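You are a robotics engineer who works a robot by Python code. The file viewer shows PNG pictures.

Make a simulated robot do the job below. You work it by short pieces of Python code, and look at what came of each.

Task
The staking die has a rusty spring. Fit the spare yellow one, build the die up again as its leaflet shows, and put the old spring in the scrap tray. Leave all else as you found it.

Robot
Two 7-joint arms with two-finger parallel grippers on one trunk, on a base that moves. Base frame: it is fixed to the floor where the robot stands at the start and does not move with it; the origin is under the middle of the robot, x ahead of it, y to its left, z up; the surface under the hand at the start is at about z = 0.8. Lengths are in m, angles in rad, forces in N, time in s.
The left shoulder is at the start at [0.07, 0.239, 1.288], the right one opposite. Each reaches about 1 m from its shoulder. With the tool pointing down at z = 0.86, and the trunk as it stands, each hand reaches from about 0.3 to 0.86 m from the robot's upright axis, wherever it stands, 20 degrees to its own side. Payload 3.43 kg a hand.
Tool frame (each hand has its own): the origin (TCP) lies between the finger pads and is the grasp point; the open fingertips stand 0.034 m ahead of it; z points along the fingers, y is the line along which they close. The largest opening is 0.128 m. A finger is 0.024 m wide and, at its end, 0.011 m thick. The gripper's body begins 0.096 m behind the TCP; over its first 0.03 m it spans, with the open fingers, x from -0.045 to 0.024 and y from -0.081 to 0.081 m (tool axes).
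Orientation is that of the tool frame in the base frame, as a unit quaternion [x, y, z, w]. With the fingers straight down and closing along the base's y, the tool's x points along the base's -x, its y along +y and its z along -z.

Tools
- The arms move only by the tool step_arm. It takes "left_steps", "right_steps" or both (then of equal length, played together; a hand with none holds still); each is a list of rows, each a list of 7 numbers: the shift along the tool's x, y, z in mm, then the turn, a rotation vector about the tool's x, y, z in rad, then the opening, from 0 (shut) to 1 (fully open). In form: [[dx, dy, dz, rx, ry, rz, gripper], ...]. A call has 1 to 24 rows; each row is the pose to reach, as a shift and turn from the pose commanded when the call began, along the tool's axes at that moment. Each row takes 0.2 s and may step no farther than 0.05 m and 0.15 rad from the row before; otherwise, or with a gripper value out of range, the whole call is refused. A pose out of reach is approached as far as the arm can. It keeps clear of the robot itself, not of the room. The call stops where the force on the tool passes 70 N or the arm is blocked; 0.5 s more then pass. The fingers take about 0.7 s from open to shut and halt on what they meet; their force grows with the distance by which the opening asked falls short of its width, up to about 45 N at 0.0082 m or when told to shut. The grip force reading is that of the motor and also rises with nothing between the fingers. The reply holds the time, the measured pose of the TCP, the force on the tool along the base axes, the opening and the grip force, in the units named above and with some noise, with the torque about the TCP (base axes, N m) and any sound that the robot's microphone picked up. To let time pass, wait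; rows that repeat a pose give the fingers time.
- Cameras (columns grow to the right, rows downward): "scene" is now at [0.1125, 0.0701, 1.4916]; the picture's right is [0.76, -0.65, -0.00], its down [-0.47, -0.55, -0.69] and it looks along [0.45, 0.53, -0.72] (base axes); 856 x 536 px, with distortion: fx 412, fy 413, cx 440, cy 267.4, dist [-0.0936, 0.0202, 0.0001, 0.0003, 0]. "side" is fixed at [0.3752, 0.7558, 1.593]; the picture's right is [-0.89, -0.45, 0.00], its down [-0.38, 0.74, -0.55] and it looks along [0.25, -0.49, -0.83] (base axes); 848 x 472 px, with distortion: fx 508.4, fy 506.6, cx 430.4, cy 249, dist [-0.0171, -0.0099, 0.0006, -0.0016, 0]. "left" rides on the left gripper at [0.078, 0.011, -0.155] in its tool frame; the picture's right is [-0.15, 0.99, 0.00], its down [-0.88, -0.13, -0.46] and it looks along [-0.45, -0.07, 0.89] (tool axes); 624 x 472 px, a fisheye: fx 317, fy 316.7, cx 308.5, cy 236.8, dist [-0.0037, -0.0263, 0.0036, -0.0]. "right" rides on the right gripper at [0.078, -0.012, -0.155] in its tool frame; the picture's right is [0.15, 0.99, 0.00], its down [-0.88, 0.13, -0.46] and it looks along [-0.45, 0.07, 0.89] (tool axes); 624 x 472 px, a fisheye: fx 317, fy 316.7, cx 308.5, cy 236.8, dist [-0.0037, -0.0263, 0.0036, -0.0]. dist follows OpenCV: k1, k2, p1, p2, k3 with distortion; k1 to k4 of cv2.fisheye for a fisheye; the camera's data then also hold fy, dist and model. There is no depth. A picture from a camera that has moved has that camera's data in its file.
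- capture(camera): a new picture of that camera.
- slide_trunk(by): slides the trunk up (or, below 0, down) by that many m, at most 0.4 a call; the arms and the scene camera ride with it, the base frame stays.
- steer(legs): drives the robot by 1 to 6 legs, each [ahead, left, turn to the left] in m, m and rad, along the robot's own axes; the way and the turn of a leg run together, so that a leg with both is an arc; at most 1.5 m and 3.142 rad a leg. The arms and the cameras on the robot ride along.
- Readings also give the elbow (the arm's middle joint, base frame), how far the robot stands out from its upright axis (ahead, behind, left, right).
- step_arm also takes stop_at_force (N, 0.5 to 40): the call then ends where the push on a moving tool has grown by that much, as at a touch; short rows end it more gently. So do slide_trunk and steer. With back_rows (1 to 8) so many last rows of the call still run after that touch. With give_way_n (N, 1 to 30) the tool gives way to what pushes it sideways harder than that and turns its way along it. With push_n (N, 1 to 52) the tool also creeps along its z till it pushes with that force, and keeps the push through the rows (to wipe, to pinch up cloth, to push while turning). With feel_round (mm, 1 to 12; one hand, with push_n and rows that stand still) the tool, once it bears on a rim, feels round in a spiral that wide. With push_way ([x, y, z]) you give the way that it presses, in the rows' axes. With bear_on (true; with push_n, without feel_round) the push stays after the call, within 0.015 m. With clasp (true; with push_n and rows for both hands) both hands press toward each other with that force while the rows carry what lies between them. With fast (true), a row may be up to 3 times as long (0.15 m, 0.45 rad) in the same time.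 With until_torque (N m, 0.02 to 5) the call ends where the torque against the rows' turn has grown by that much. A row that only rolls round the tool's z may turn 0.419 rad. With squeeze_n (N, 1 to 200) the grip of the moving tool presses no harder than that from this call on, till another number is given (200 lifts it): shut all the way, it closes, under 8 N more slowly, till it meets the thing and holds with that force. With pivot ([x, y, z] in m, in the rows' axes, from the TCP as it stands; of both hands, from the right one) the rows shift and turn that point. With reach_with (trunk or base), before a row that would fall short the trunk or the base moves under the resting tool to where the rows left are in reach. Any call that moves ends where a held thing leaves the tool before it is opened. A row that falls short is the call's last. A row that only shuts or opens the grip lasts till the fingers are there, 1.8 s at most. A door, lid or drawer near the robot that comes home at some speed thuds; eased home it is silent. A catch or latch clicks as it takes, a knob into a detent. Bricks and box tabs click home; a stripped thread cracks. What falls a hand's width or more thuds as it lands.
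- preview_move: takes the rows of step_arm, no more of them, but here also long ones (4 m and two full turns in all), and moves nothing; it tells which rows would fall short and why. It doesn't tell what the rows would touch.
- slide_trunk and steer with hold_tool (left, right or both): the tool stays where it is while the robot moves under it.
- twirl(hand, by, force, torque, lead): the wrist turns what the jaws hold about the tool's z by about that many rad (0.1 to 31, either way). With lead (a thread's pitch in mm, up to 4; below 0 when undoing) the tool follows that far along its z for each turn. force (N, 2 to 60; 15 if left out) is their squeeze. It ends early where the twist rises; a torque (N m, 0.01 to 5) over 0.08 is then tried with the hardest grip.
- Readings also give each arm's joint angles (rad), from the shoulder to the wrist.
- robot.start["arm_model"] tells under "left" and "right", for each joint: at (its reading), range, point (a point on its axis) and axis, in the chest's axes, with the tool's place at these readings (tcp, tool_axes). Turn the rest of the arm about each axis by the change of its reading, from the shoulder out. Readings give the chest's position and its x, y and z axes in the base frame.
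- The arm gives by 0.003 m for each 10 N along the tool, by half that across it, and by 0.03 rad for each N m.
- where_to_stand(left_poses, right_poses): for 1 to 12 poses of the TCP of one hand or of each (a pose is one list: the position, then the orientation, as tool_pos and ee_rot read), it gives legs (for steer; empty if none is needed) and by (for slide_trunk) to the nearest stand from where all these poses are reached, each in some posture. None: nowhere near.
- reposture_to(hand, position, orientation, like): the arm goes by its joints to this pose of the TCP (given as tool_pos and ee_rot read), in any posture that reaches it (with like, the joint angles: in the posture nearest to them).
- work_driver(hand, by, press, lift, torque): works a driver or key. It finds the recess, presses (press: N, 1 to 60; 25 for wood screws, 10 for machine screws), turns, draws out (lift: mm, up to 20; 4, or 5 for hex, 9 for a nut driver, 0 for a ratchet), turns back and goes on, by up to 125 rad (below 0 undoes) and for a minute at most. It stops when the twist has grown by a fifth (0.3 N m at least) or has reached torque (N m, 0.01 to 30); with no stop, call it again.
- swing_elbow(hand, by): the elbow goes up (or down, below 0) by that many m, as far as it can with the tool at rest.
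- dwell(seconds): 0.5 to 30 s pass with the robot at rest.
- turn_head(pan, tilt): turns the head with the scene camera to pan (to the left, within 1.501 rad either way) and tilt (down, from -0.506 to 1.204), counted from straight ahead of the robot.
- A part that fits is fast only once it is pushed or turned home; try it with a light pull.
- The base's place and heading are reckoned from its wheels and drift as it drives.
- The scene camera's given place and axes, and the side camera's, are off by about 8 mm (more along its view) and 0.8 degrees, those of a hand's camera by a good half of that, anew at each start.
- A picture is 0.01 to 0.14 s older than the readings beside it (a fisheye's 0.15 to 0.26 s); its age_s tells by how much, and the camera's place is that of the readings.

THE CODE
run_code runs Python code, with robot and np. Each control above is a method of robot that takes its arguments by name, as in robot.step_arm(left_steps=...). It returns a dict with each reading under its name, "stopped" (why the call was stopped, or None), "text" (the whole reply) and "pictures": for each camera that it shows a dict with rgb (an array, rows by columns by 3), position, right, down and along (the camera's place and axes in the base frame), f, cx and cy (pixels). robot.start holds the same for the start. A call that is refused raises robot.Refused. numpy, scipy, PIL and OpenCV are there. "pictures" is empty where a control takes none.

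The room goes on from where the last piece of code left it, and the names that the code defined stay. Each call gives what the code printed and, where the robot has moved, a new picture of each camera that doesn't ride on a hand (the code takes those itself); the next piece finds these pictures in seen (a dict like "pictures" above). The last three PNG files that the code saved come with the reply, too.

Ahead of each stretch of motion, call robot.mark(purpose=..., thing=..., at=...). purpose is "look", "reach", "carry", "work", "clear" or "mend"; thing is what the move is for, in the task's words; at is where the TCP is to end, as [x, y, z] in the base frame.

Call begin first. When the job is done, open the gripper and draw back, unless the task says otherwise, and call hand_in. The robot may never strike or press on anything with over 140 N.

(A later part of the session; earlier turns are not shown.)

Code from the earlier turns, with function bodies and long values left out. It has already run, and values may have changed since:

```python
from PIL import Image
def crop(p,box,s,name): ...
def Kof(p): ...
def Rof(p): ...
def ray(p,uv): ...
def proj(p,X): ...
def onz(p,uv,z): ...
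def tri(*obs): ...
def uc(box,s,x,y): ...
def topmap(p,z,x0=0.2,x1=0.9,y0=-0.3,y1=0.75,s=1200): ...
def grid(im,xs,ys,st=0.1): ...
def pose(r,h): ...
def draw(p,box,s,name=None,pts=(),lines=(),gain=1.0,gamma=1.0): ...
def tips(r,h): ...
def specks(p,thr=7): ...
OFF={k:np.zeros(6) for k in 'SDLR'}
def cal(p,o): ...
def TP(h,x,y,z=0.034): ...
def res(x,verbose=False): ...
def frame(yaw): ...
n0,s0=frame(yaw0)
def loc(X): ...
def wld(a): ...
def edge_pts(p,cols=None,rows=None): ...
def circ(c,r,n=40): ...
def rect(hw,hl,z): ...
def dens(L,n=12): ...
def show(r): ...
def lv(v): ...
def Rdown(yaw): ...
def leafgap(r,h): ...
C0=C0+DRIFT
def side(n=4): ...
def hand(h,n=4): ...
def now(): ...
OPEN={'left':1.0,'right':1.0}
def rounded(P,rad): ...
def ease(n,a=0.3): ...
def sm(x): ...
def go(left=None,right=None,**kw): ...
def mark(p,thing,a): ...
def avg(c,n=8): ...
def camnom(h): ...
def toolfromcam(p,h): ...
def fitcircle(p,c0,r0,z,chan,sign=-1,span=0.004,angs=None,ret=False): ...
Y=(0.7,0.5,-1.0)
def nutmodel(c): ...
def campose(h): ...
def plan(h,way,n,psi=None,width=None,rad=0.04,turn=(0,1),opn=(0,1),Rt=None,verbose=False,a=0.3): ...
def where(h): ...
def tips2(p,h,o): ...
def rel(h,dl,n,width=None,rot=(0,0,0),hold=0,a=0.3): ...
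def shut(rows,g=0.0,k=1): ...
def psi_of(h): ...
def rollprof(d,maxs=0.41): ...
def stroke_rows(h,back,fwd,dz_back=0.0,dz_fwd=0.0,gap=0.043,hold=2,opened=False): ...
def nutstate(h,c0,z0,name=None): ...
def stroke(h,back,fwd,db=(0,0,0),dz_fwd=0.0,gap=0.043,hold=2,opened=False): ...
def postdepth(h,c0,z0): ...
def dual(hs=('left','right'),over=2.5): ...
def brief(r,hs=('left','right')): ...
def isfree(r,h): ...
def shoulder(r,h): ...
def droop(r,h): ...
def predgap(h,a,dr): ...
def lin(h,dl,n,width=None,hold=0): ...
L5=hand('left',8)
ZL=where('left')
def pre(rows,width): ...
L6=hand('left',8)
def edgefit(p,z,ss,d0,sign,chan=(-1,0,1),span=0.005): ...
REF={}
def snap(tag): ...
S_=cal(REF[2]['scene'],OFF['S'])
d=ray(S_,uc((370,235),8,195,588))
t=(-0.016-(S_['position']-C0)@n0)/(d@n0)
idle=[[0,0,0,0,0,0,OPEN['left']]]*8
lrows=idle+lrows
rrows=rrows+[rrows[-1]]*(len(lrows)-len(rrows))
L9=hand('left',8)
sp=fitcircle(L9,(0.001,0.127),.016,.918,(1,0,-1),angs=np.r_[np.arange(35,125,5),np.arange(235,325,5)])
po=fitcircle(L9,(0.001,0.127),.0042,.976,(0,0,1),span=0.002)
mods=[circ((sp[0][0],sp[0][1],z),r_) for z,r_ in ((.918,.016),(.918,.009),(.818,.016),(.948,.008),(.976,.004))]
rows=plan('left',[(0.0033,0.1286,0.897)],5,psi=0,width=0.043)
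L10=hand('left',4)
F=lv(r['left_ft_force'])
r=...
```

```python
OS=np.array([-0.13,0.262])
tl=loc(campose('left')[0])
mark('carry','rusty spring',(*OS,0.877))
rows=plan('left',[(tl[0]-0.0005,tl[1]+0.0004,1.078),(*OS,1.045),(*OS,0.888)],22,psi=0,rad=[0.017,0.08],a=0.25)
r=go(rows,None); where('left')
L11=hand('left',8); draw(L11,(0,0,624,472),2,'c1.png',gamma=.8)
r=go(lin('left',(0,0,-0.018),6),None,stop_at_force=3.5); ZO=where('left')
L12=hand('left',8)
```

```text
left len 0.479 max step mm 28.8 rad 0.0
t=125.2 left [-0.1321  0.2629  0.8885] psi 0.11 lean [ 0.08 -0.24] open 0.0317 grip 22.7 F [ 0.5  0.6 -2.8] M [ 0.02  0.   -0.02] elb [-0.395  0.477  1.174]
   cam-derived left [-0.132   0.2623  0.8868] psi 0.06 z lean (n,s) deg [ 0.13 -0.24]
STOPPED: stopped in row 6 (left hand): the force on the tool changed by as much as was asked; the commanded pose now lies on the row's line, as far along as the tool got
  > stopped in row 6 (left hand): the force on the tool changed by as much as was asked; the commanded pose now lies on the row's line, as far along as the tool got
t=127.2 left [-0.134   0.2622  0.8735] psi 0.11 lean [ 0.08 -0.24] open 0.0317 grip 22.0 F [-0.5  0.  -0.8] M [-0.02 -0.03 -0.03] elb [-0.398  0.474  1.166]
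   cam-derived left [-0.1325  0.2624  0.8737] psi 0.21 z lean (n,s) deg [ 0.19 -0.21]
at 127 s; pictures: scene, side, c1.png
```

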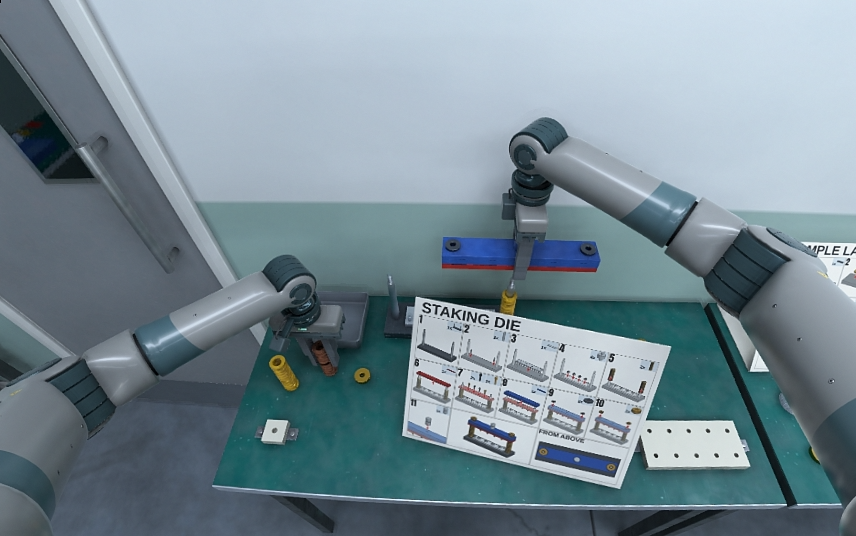

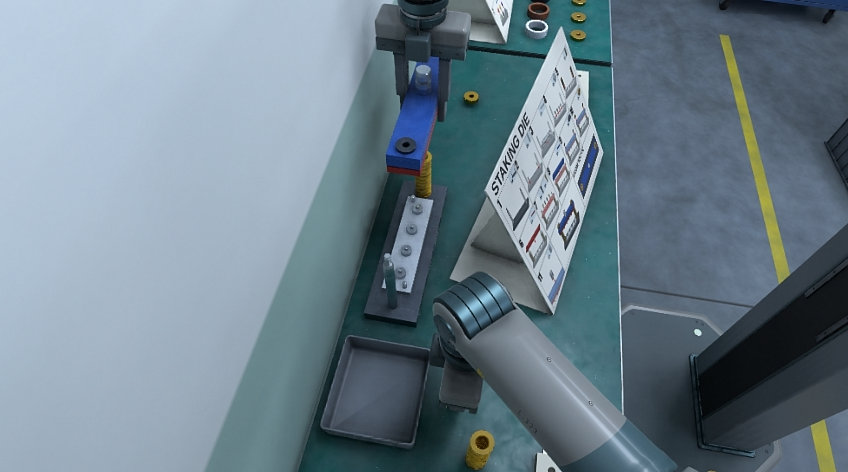

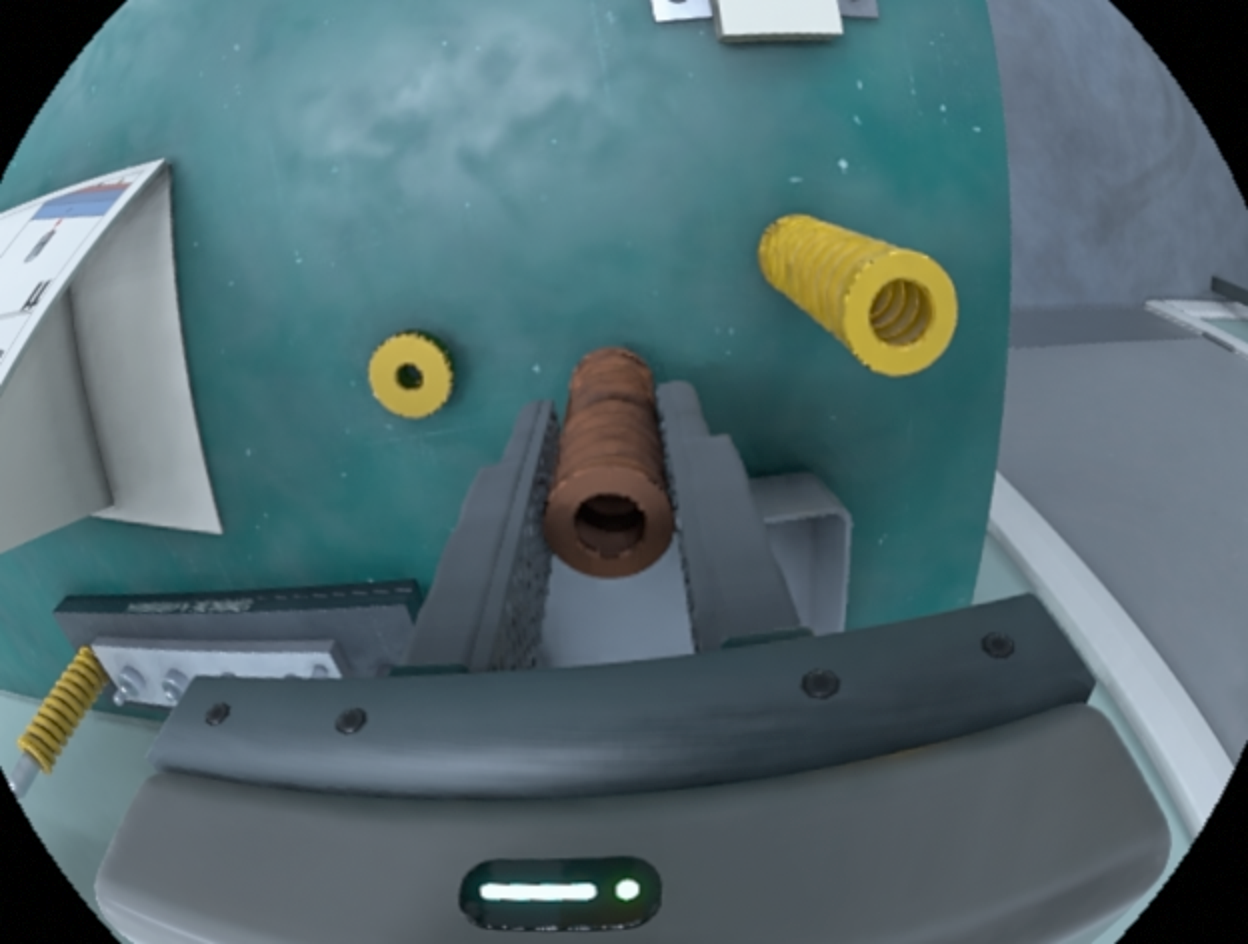

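```python
for p in (L11,L12,L6,L5):
    print([ (np.round(f[0],4),round(f[1],4)) for f in [fitcircle(p,(-0.175,0.339),.016,z,Y,angs=np.arange(-20,200,5)) for z in (0.898,0.900)]])
f=fitcircle(L12,(-0.175,0.339),.016,0.899,Y,angs=np.arange(-20,200,5)); SPR=f[0][:2]; print(SPR)
OPEN['left']=0.046/0.128
rows=plan('left',[(ZO[0],ZO[1],0.955),(*SPR,0.955),(*SPR,0.925)],10,psi=0,width=0.048,rad=[0.017,0.015])
mark('reach','spare yellow spring',(*SPR,0.885))
r=go([[0,0,0,0,0,0,0.046/0.128]]*2+rows,None); tl=where('left')
L13=hand('left',6); f=fitcircle(L13,SPR,.016,0.899,Y,angs=np.arange(-130,131,5)); print(f,(f[0]-tl)*1000)
draw(L13,(0,0,624,472),2,'c1.png',gamma=.8,lines=[proj(L13,wld(circ((*f[0][:2],z),.016))) for z in (0.899,0.80)])
```

```text
[(array([-0.1717,  0.3392,  0.898 ]), np.float64(0.0159)), (array([-0.1723,  0.3383,  0.9   ]), np.float64(0.0157))]
[(array([-0.1717,  0.3408,  0.898 ]), np.float64(0.016)), (array([-0.1723,  0.3398,  0.9   ]), np.float64(0.0158))]
[(array([-0.1719,  0.3404,  0.898 ]), np.float64(0.016)), (array([-0.1723,  0.339 ,  0.9   ]), np.float64(0.0159))]
[(array([-0.1699,  0.3418,  0.898 ]), np.float64(0.016)), (array([-0.171 ,  0.3391,  0.9   ]), np.float64(0.0157))]
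[-0.172   0.3403]
left len 0.187 max step mm 26.4 rad 0.001
t=131.0 left [-0.1704  0.3388  0.9254] psi 0.11 lean [ 0.11 -0.02] open 0.0467 grip 0.1 F [-0.  -0.1  0.1] M [ 0.08  0.02 -0.04] elb [-0.447  0.54   1.21 ]
   cam-derived left [-0.1696  0.3394  0.9241] psi 0.12 z lean (n,s) deg [0.18 0.03]
(array([-0.171 ,  0.3389,  0.899 ]), np.float64(0.015899512014978974), np.float64(0.07748644133809615)) [ -1.3879  -0.4842 -25.1481]
at 131 s; pictures: scene, side, c1.png
```

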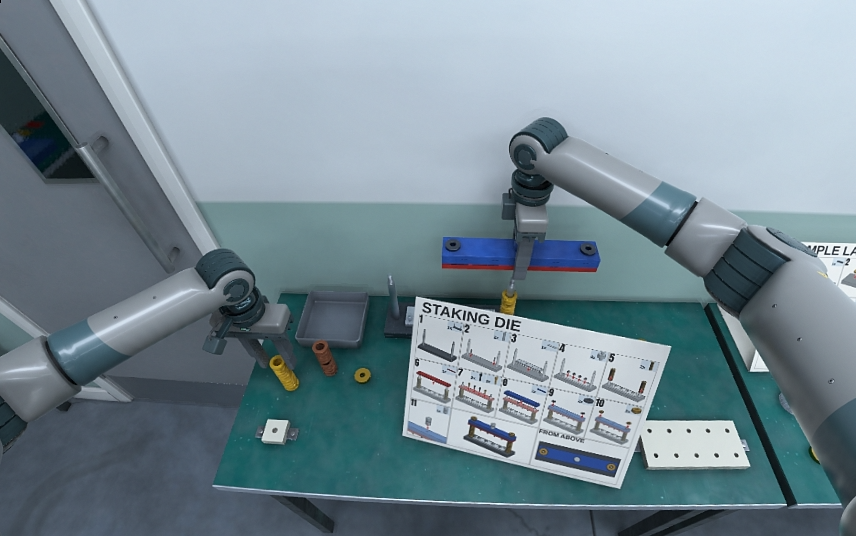

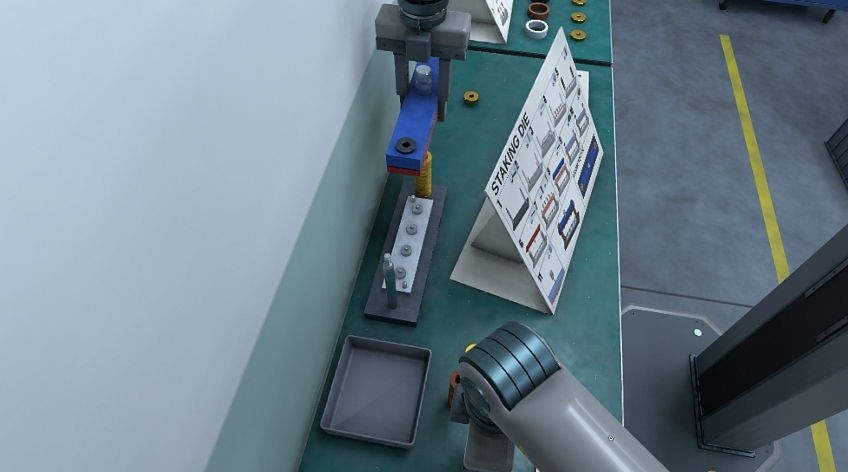

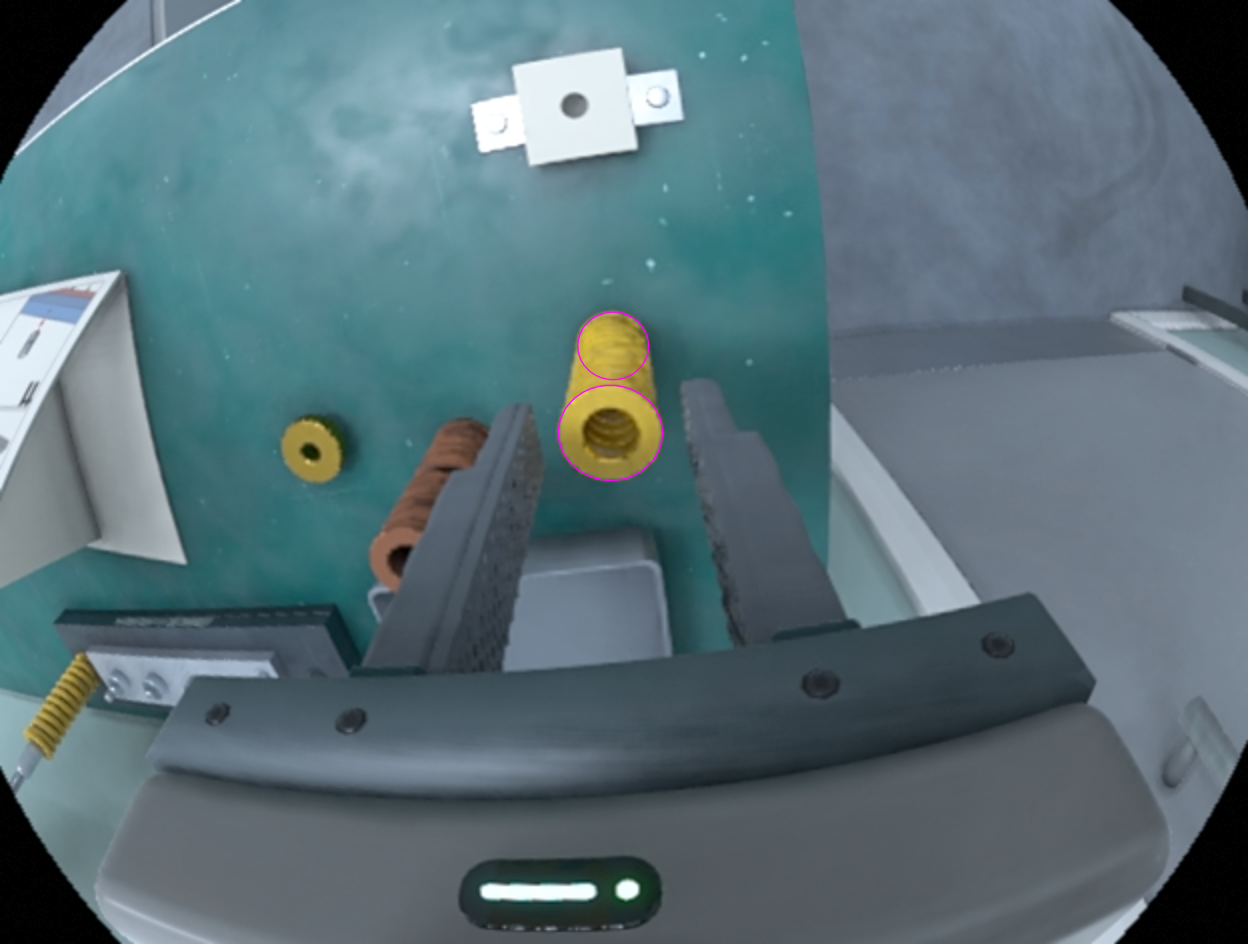

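```python
rows=plan('left',[(*f[0][:2],0.882)],4,psi=0,width=0.042)
r=go(shut(rows,k=2),None,squeeze_n=25); tl=where('left'); GZ=tl[2]-0.7996; print('grip above bottom',GZ)
L14=hand('left',6); f=fitcircle(L14,tl[:2],.016,0.899,Y,angs=np.arange(-70,71,5)); print(f,(f[0]-tl)*1000)
mark('carry','spare yellow spring',(0.002,0.127,0.82+GZ))
rows=plan('left',[(tl[0],tl[1],1.03),(-0.04,0.18,1.085),(0.002,0.127,1.085),(0.002,0.127,0.976+GZ+0.008)],17,psi=0,rad=[0.05,0.04,0.015],a=0.25)
r=go(rows,None); tl=where('left')
L15=hand('left',8); D15=side(8); S15=cal(avg('scene',8),OFF['S'])
draw(L15,(200,100,420,340),4,'c1.png',gamma=.8)
draw(D15,(340,190,440,335),7,'c2.png',gamma=.7)
draw(S15,(350,205,450,345),7,'c3.png',gamma=.8)
```

```text
left len 0.042 max step mm 14.9 rad 0.001
t=133.0 left [-0.175   0.3392  0.8806] psi -0.23 lean [-0.44  0.18] open 0.0311 grip 22.6 F [0.1 1.5 0.6] M [ 0.03 -0.04  0.02] elb [-0.445  0.529  1.196]
   cam-derived left [-0.1734  0.3389  0.8812] psi -0.17 z lean (n,s) deg [-0.39  0.01]
grip above bottom 0.08156843878383324
(array([-0.1718,  0.3383,  0.899 ]), np.float64(0.015683420054821116), np.float64(0.07742635307993705)) [ 1.5662 -0.562  17.8316]
left len 0.431 max step mm 33.6 rad 0.001
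t=137.7 left [0.002  0.1277 1.0666] psi -0.12 lean [0.15 0.21] open 0.0311 grip 22.3 F [ 0.6 -0.3 -1.8] M [0.01 0.01 0.01] elb [-0.255  0.354  1.262]
   cam-derived left [0.002  0.1284 1.0672] psi -0.11 z lean (n,s) deg [0.3  0.05]
at 138 s; pictures: scene, side, c1.png, c2.png, c3.png
```

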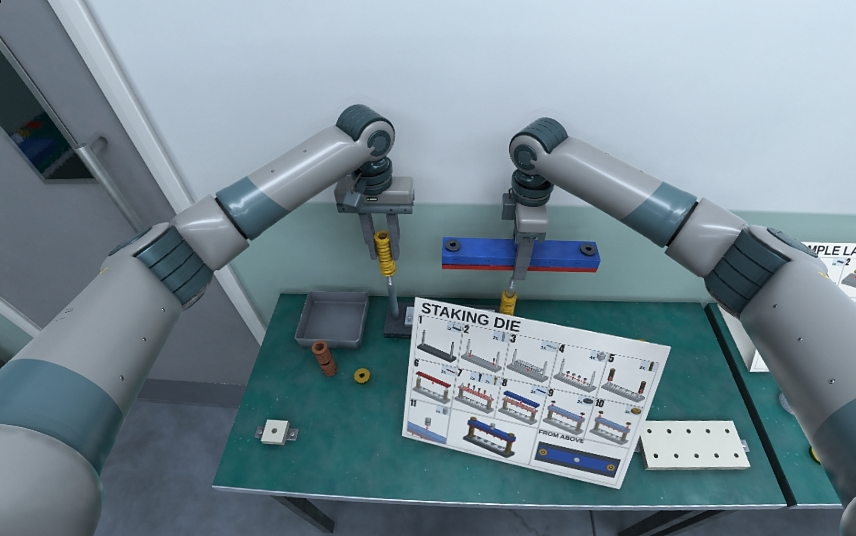

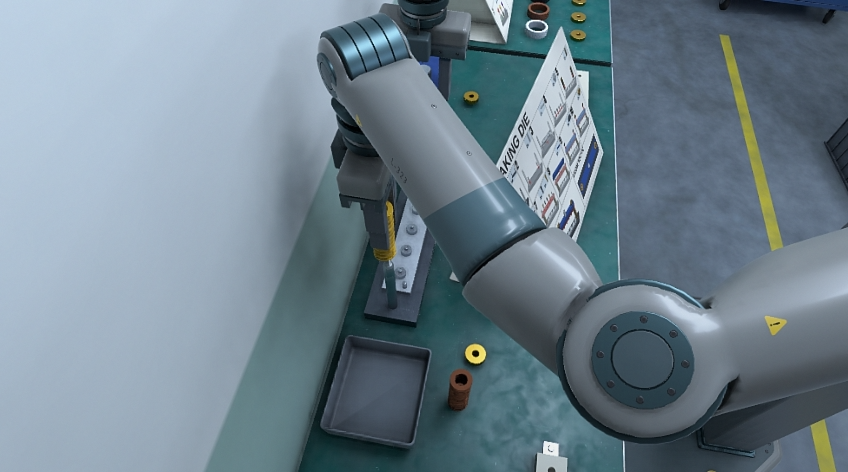

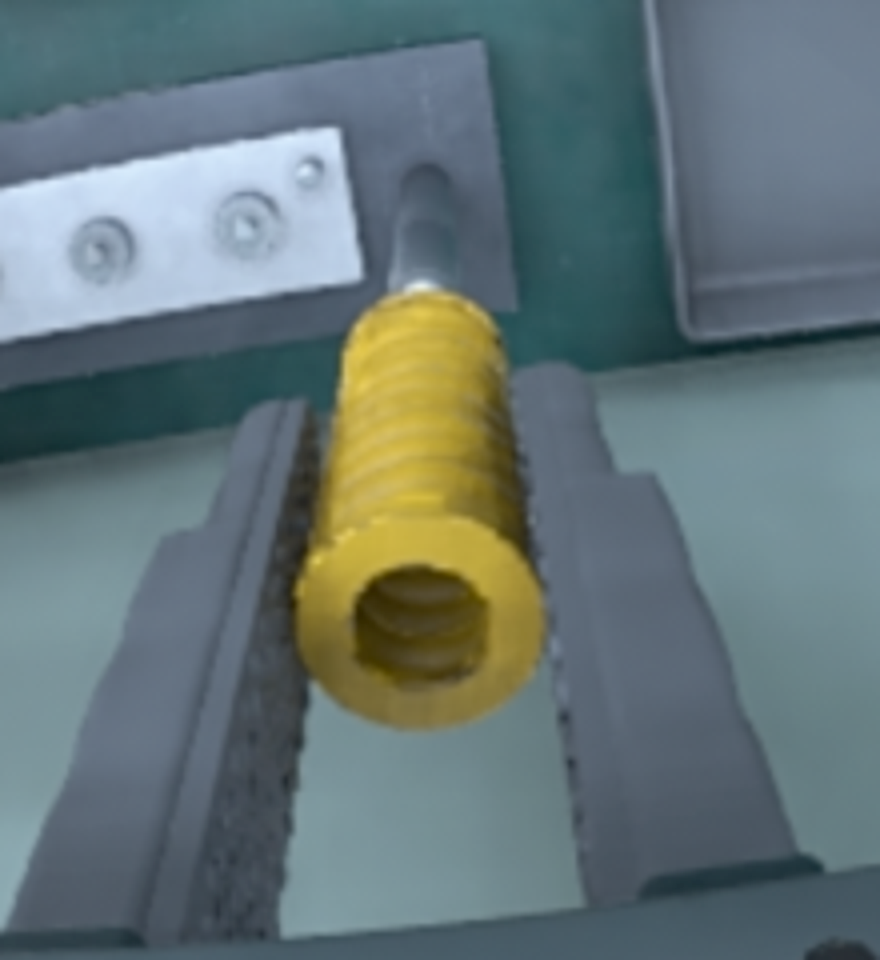

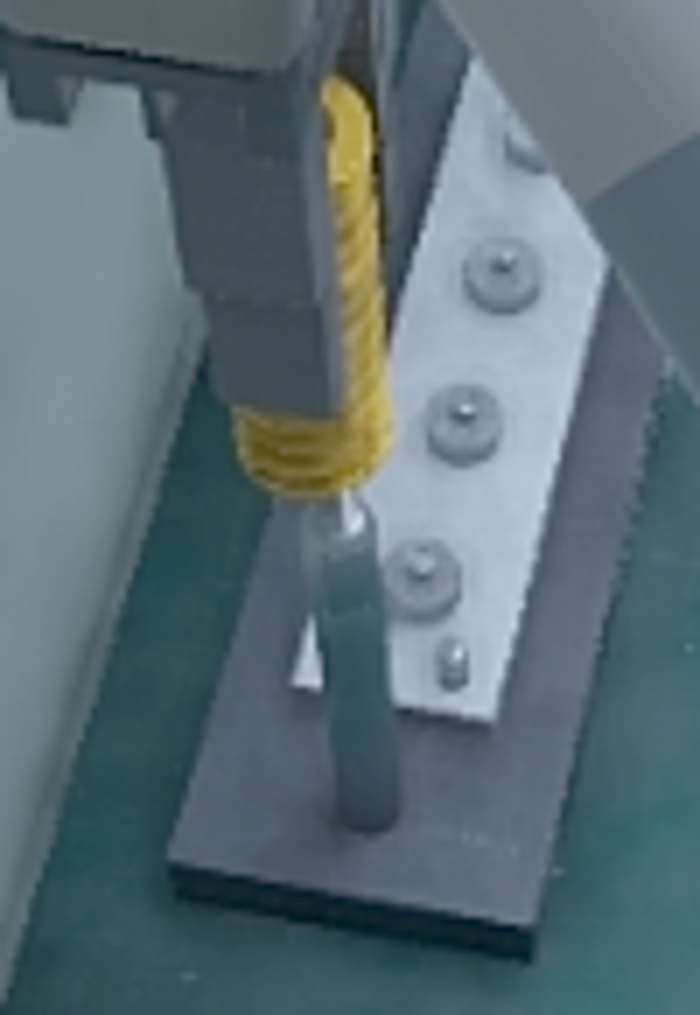

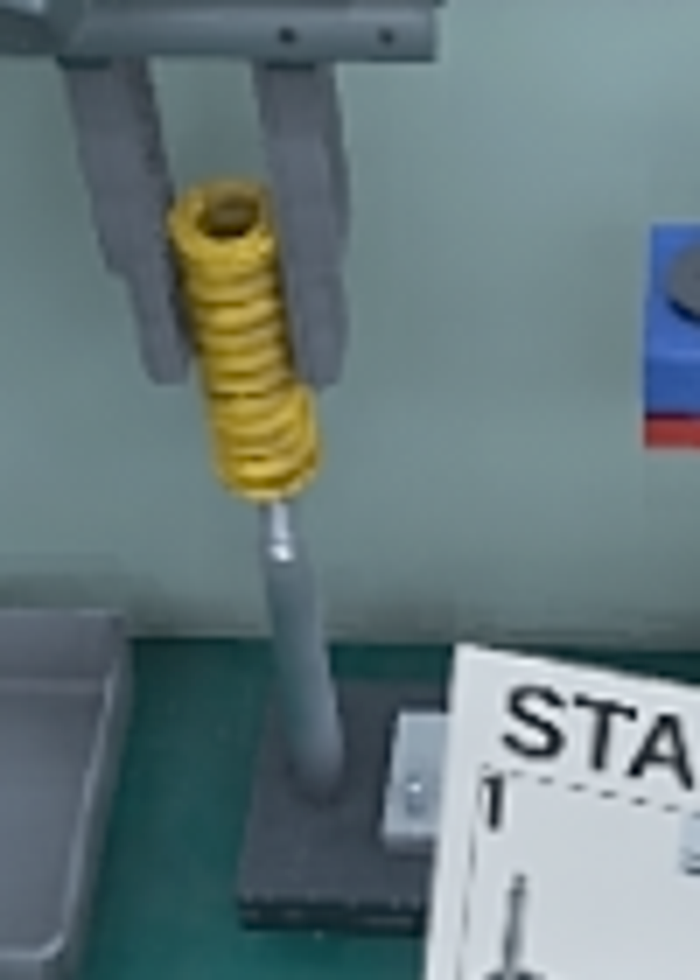

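```python
zb=tl[2]-GZ; print(zb)
fs=fitcircle(D15,(0.002,0.128),.016,zb,Y,angs=np.arange(10,190,5)); print('side',fs)
fh=fitcircle(L15,(0.003,0.128),.016,zb,Y,angs=np.arange(110,250,5)); print('hand bottom',fh)
ft=fitcircle(L15,(0.003,0.128),.016,zb+0.098,Y,angs=np.arange(-70,71,5)); print('hand top',ft)
bb=(200,100)
for nm,uv,z in (('base LF',(484,40),.82),('base LB',(519,311),.82),('die LF',(340,126),.83),('die LB',(364,278),.83),('post foot',(427,163),.82)): print(nm,loc(onz(L15,uc(bb,4,*uv),z)))
mods=[circ((0.0,0.128,z),r_) for z,r_ in ((.82,.008),(.948,.008),(.976,.004),(zb,.016))]
a=draw(D15,(365,225,425,320),10,gamma=.7,lines=[proj(D15,wld(m)) for m in mods])
mods=[circ((0.001,0.128,z),r_) for z,r_ in ((.82,.008),(.948,.008),(zb,.016),(zb+.098,.016))]
b=draw(L15,(260,110,360,300),5,gamma=.7,lines=[proj(L15,wld(m)) for m in mods])
Image.fromarray(np.hstack([a,b])).save('c1.png')
```

```text
0.9856263962395605
side (array([0.0031, 0.1284, 0.9856]), np.float64(0.016015063726609876), np.float64(0.14980572412044701))
hand bottom (array([0.0039, 0.1277, 0.9856]), np.float64(0.01587903848192339), np.float64(0.08226385107892864))
hand top (array([0.0042, 0.1279, 1.0836]), np.float64(0.015747782627203152), np.float64(0.07217588925426816))
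base LF [-0.0439  0.1518  0.82  ]
base LB [0.046  0.1512 0.82  ]
die LF [-0.0246  0.1043  0.83  ]
die LB [0.025  0.1037 0.83  ]
post foot [-0.0072  0.1286  0.82  ]
at 138 s; pictures: c1.png
```

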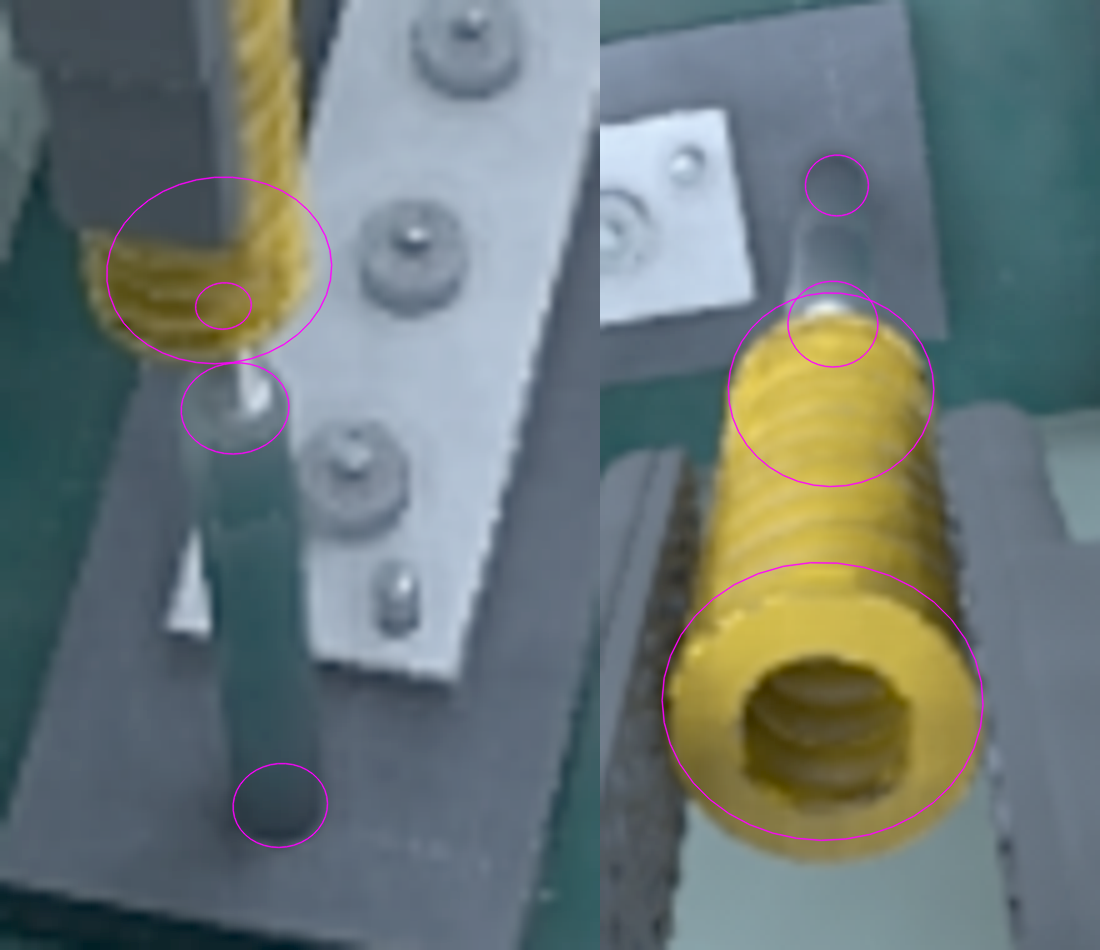

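```python
def vpath(h,side_,dzs,k=2):
    t0,R0_=campose(h); rows=[]
    for i,dz in enumerate(dzs):
        f=min(1,(i+1)/k); dv=R0_.T@(wld((side_[0]*f,side_[1]*f,dz))-C0)*1000
        rows.append([*map(float,dv),0,0,0,float(OPEN[h])])
    return rows
mark('carry','spare yellow spring',(-0.001,0.128,0.82+GZ))
r=go(vpath('left',(-0.003,0.0003),-np.linspace(0.005,0.05,10)),None,stop_at_force=8); tl=where('left')
print('bottom at',tl[2]-GZ)
if not r['stopped']:
    F=lv(r['left_ft_force']); c=np.clip(F[:2]*1.5e-4,-1e-3,1e-3)
    D_=tl[2]-GZ-0.828
    r=go(vpath('left',c,-D_*ease(8)),None); tl=where('left')
    r=go(lin('left',(0,0,-0.014),5),None,stop_at_force=6); tl=where('left'); print('bottom at',tl[2]-GZ)
draw(hand('left'),(200,100,420,340),4,'c1.png',gamma=.8)
draw(avg('scene',6),(350,225,450,355),8,'c3.png',gamma=.8)
```

```text
t=140.2 left [-0.0024  0.1274  1.0178] psi -0.12 lean [0.15 0.21] open 0.0311 grip 23.1 F [ 0.4  0.3 -1.3] M [0.   0.   0.03] elb [-0.267  0.346  1.239]
   cam-derived left [-0.0008  0.1275  1.0174] psi -0.14 z lean (n,s) deg [0.3  0.07]
bottom at 0.9358260628057741
t=142.3 left [-0.001   0.127   0.9106] psi -0.12 lean [0.15 0.21] open 0.0311 grip 22.4 F [ 4.9  0.3 -0.2] M [-0.03  0.07 -0.02] elb [-0.279  0.327  1.198]
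   cam-derived left [-0.0002  0.1284  0.9102] psi -0.15 z lean (n,s) deg [0.2  0.05]
STOPPED: stopped in row 4 (left hand): the force on the tool changed by as much as was asked; the commanded pose now lies on the row's line, as far along as the tool got
  > stopped in row 4 (left hand): the force on the tool changed by as much as was asked; the commanded pose now lies on the row's line, as far along as the tool got
t=143.6 left [-0.001   0.1274  0.906 ] psi -0.23 lean [0.02 0.11] open 0.0311 grip 22.1 F [ 5.5 -0.  -3.5] M [-0.01  0.11  0.03] elb [-0.282  0.325  1.198]
   cam-derived left [-0.0006  0.1278  0.9056] psi -0.19 z lean (n,s) deg [0.04 0.11]
bottom at 0.8240692849806427
at 144 s; pictures: scene, side, c1.png, c3.png
```

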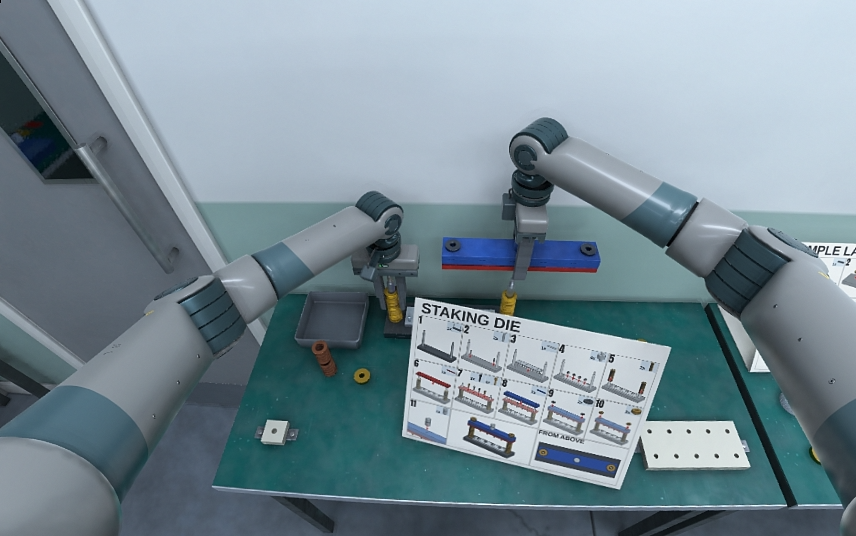

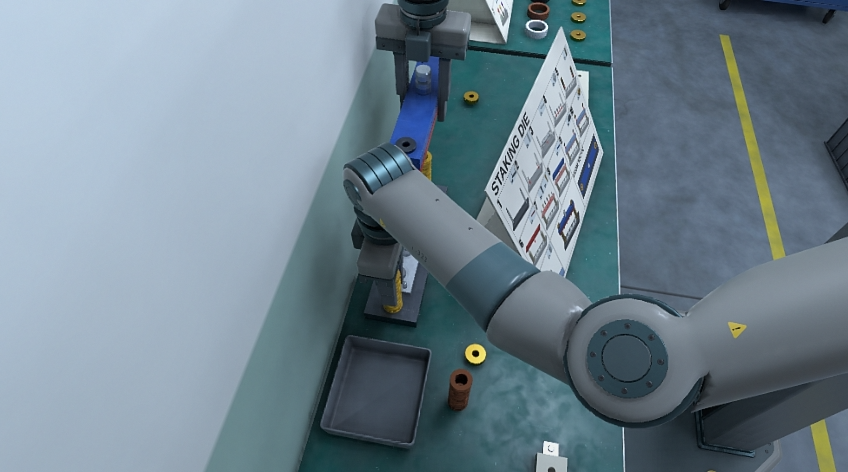

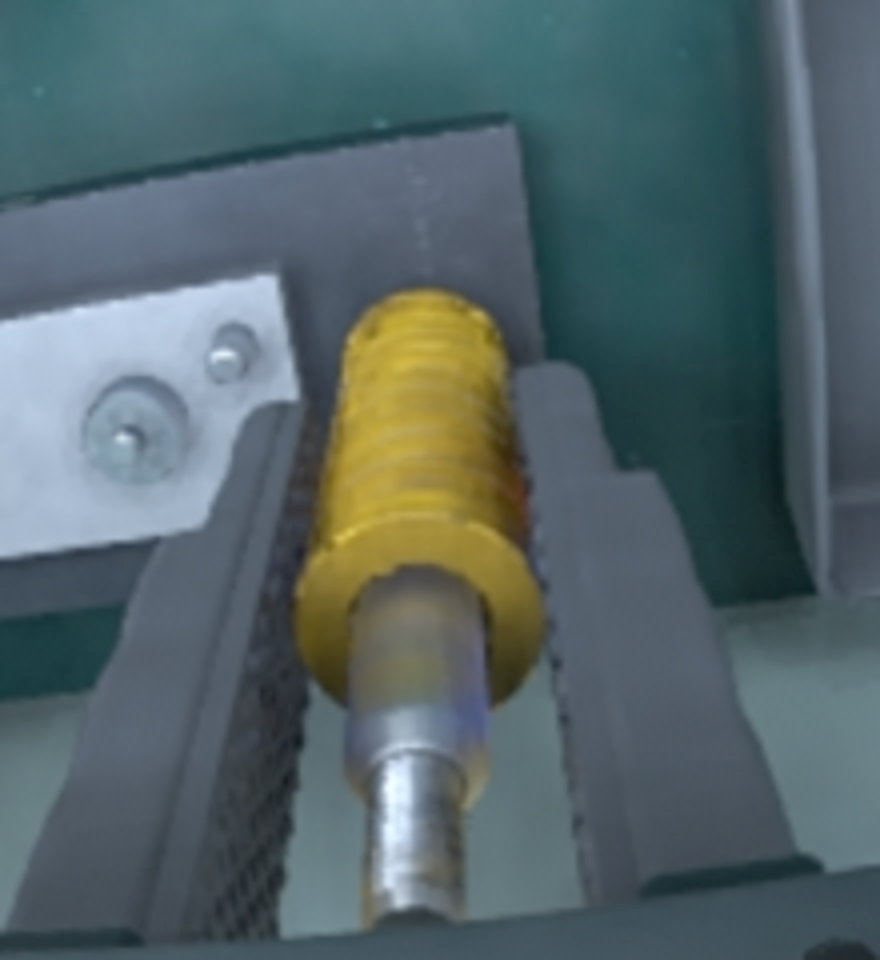

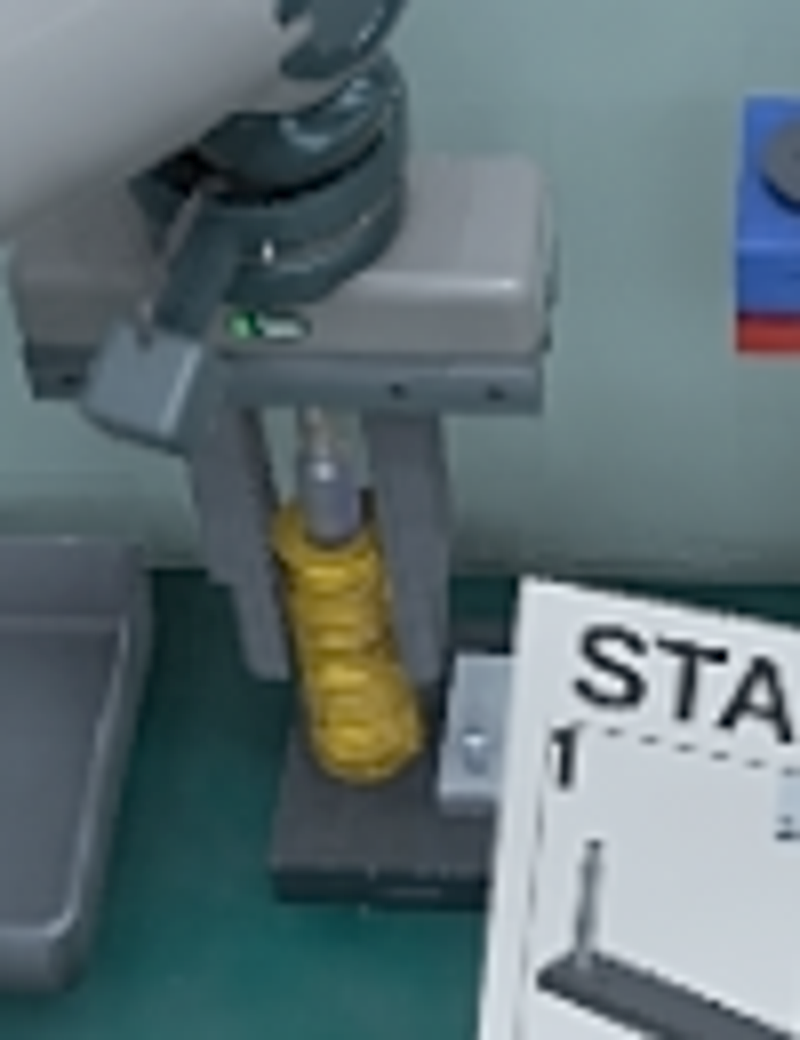

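```python
r=go(vpath('left',(0.0013,0),-np.linspace(0.001,0.009,5),k=1),None,stop_at_force=11); tl=where('left'); print('bottom at',tl[2]-GZ)
draw(hand('left'),(200,100,420,340),4,'c1.png',gamma=.8)
```

```text
STOPPED: stopped in row 5 (left hand): the force on the tool changed by as much as was asked; the commanded pose now lies on the row's line, as far along as the tool got
  > stopped in row 5 (left hand): the force on the tool changed by as much as was asked; the commanded pose now lies on the row's line, as far along as the tool got
t=145.6 left [-0.0009  0.1277  0.9024] psi -0.23 lean [0.03 0.23] open 0.0311 grip 22.1 F [-0.1  1.   1. ] M [0.03 0.02 0.01] elb [-0.282  0.318  1.193]
   cam-derived left [0.0007 0.1264 0.903 ] psi -0.17 z lean (n,s) deg [0.24 0.2 ]
bottom at 0.8214147314220543
at 146 s; pictures: scene, side, c1.png
```

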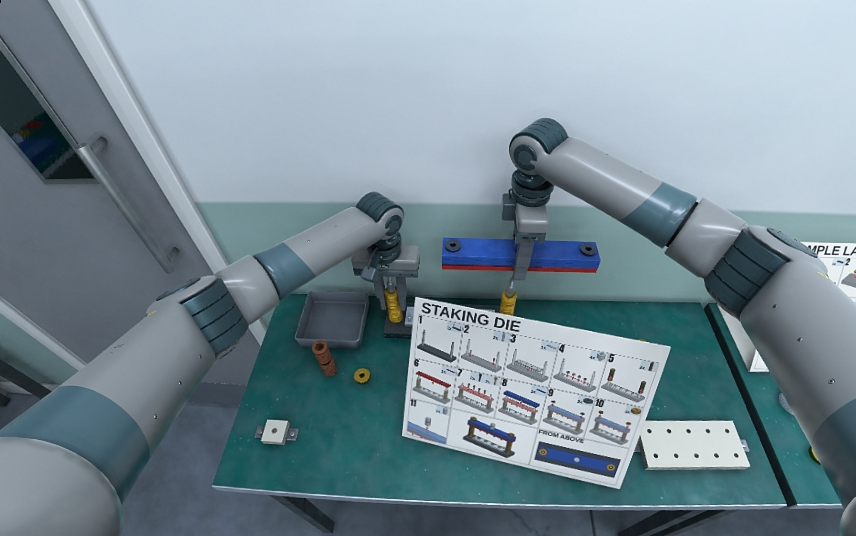

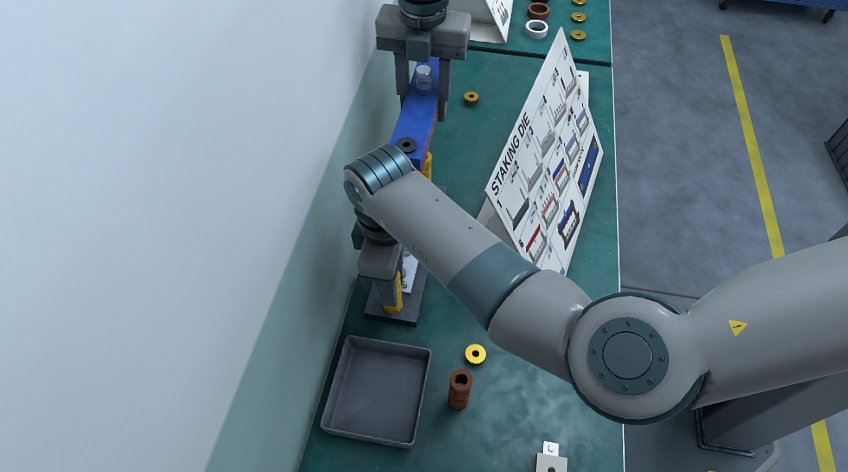

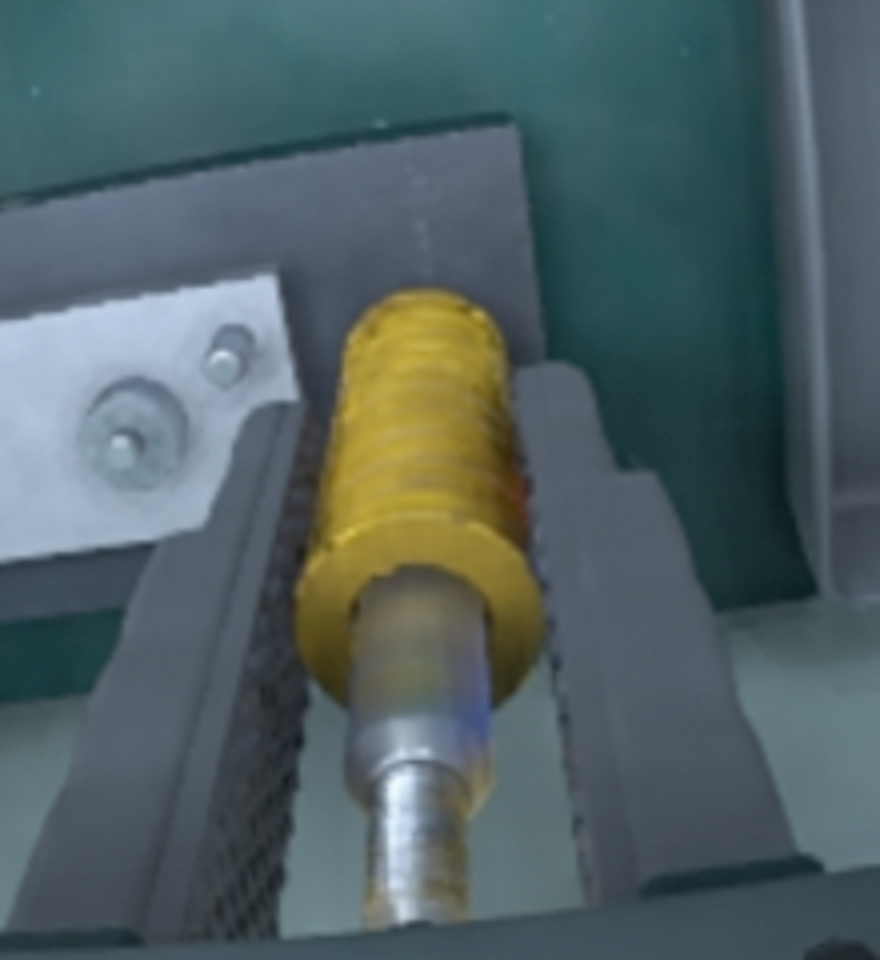

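```python
OPEN['left']=0.05/0.128
lrows=plan('left',[(-0.045,tl[1],0.93),(-0.10,0.175,0.94),(ZL[0],ZL[1],0.92)],9,psi=0,width=0.048,rad=0.025)
lrows=[[0,0,0,0,0,0,0.05/0.128]]*2+lrows
rrows=plan('right',[(0.001,-0.0018,1.047),(0.001,-0.0018,1.010)],13,Rt=REF[2]['pose'][1],rad=0.018,a=0.4)
rrows=[[0,0,0,0,0,0,0.0]]*7+rrows; lrows=lrows+[lrows[-1]]*(len(rrows)-len(lrows))
mark('carry','blue and red plates of the staking die',(0.001,-0.002,0.94))
r=go(lrows,rrows); where('left'); where('right')
snap(3)
Image.fromarray(np.hstack([draw(REF[k]['side'],(350,150,450,330),7,gamma=.7) for k in (2,3)])).save('c1.png')
Image.fromarray(np.vstack([draw(REF[k]['scene'],(370,235,540,335),7,gamma=.8) for k in (2,3)])).save('c2.png')
Image.fromarray(np.hstack([draw(REF[k]['raw'],(200,0,560,340),2.5,gamma=.8) for k in (2,3)])).save('c3.png')
```

```text
left len 0.176 max step mm 27.7 rad 0.001
right len 0.164 max step mm 20.7 rad 0.0
t=151.1 left [-0.1502  0.1838  0.9191] psi 0.22 lean [-0.26 -0.2 ] open 0.0494 grip 0.0 F [-0.   0.6  0.1] M [ 0.01 -0.02  0.  ] elb [-0.366  0.447  1.177]
t=151.1 right [ 0.0013 -0.0019  1.0085] psi 89.75 lean [0. 0.] open 0.0501 grip 44.8 F [  0.4  -0.1 -15.3] M [-0.01 -0.05 -0.03] elb [-0.23  -0.256  1.255]
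   cam-derived left [-0.1484  0.1835  0.9198] psi 0.2 z lean (n,s) deg [-0.1  -0.17]
   cam-derived right [ 0.0013 -0.0013  1.0093] psi 89.8 z lean (n,s) deg [ 0.13 -0.02]
at 151 s; pictures: scene, side, c1.png, c2.png, c3.png
```

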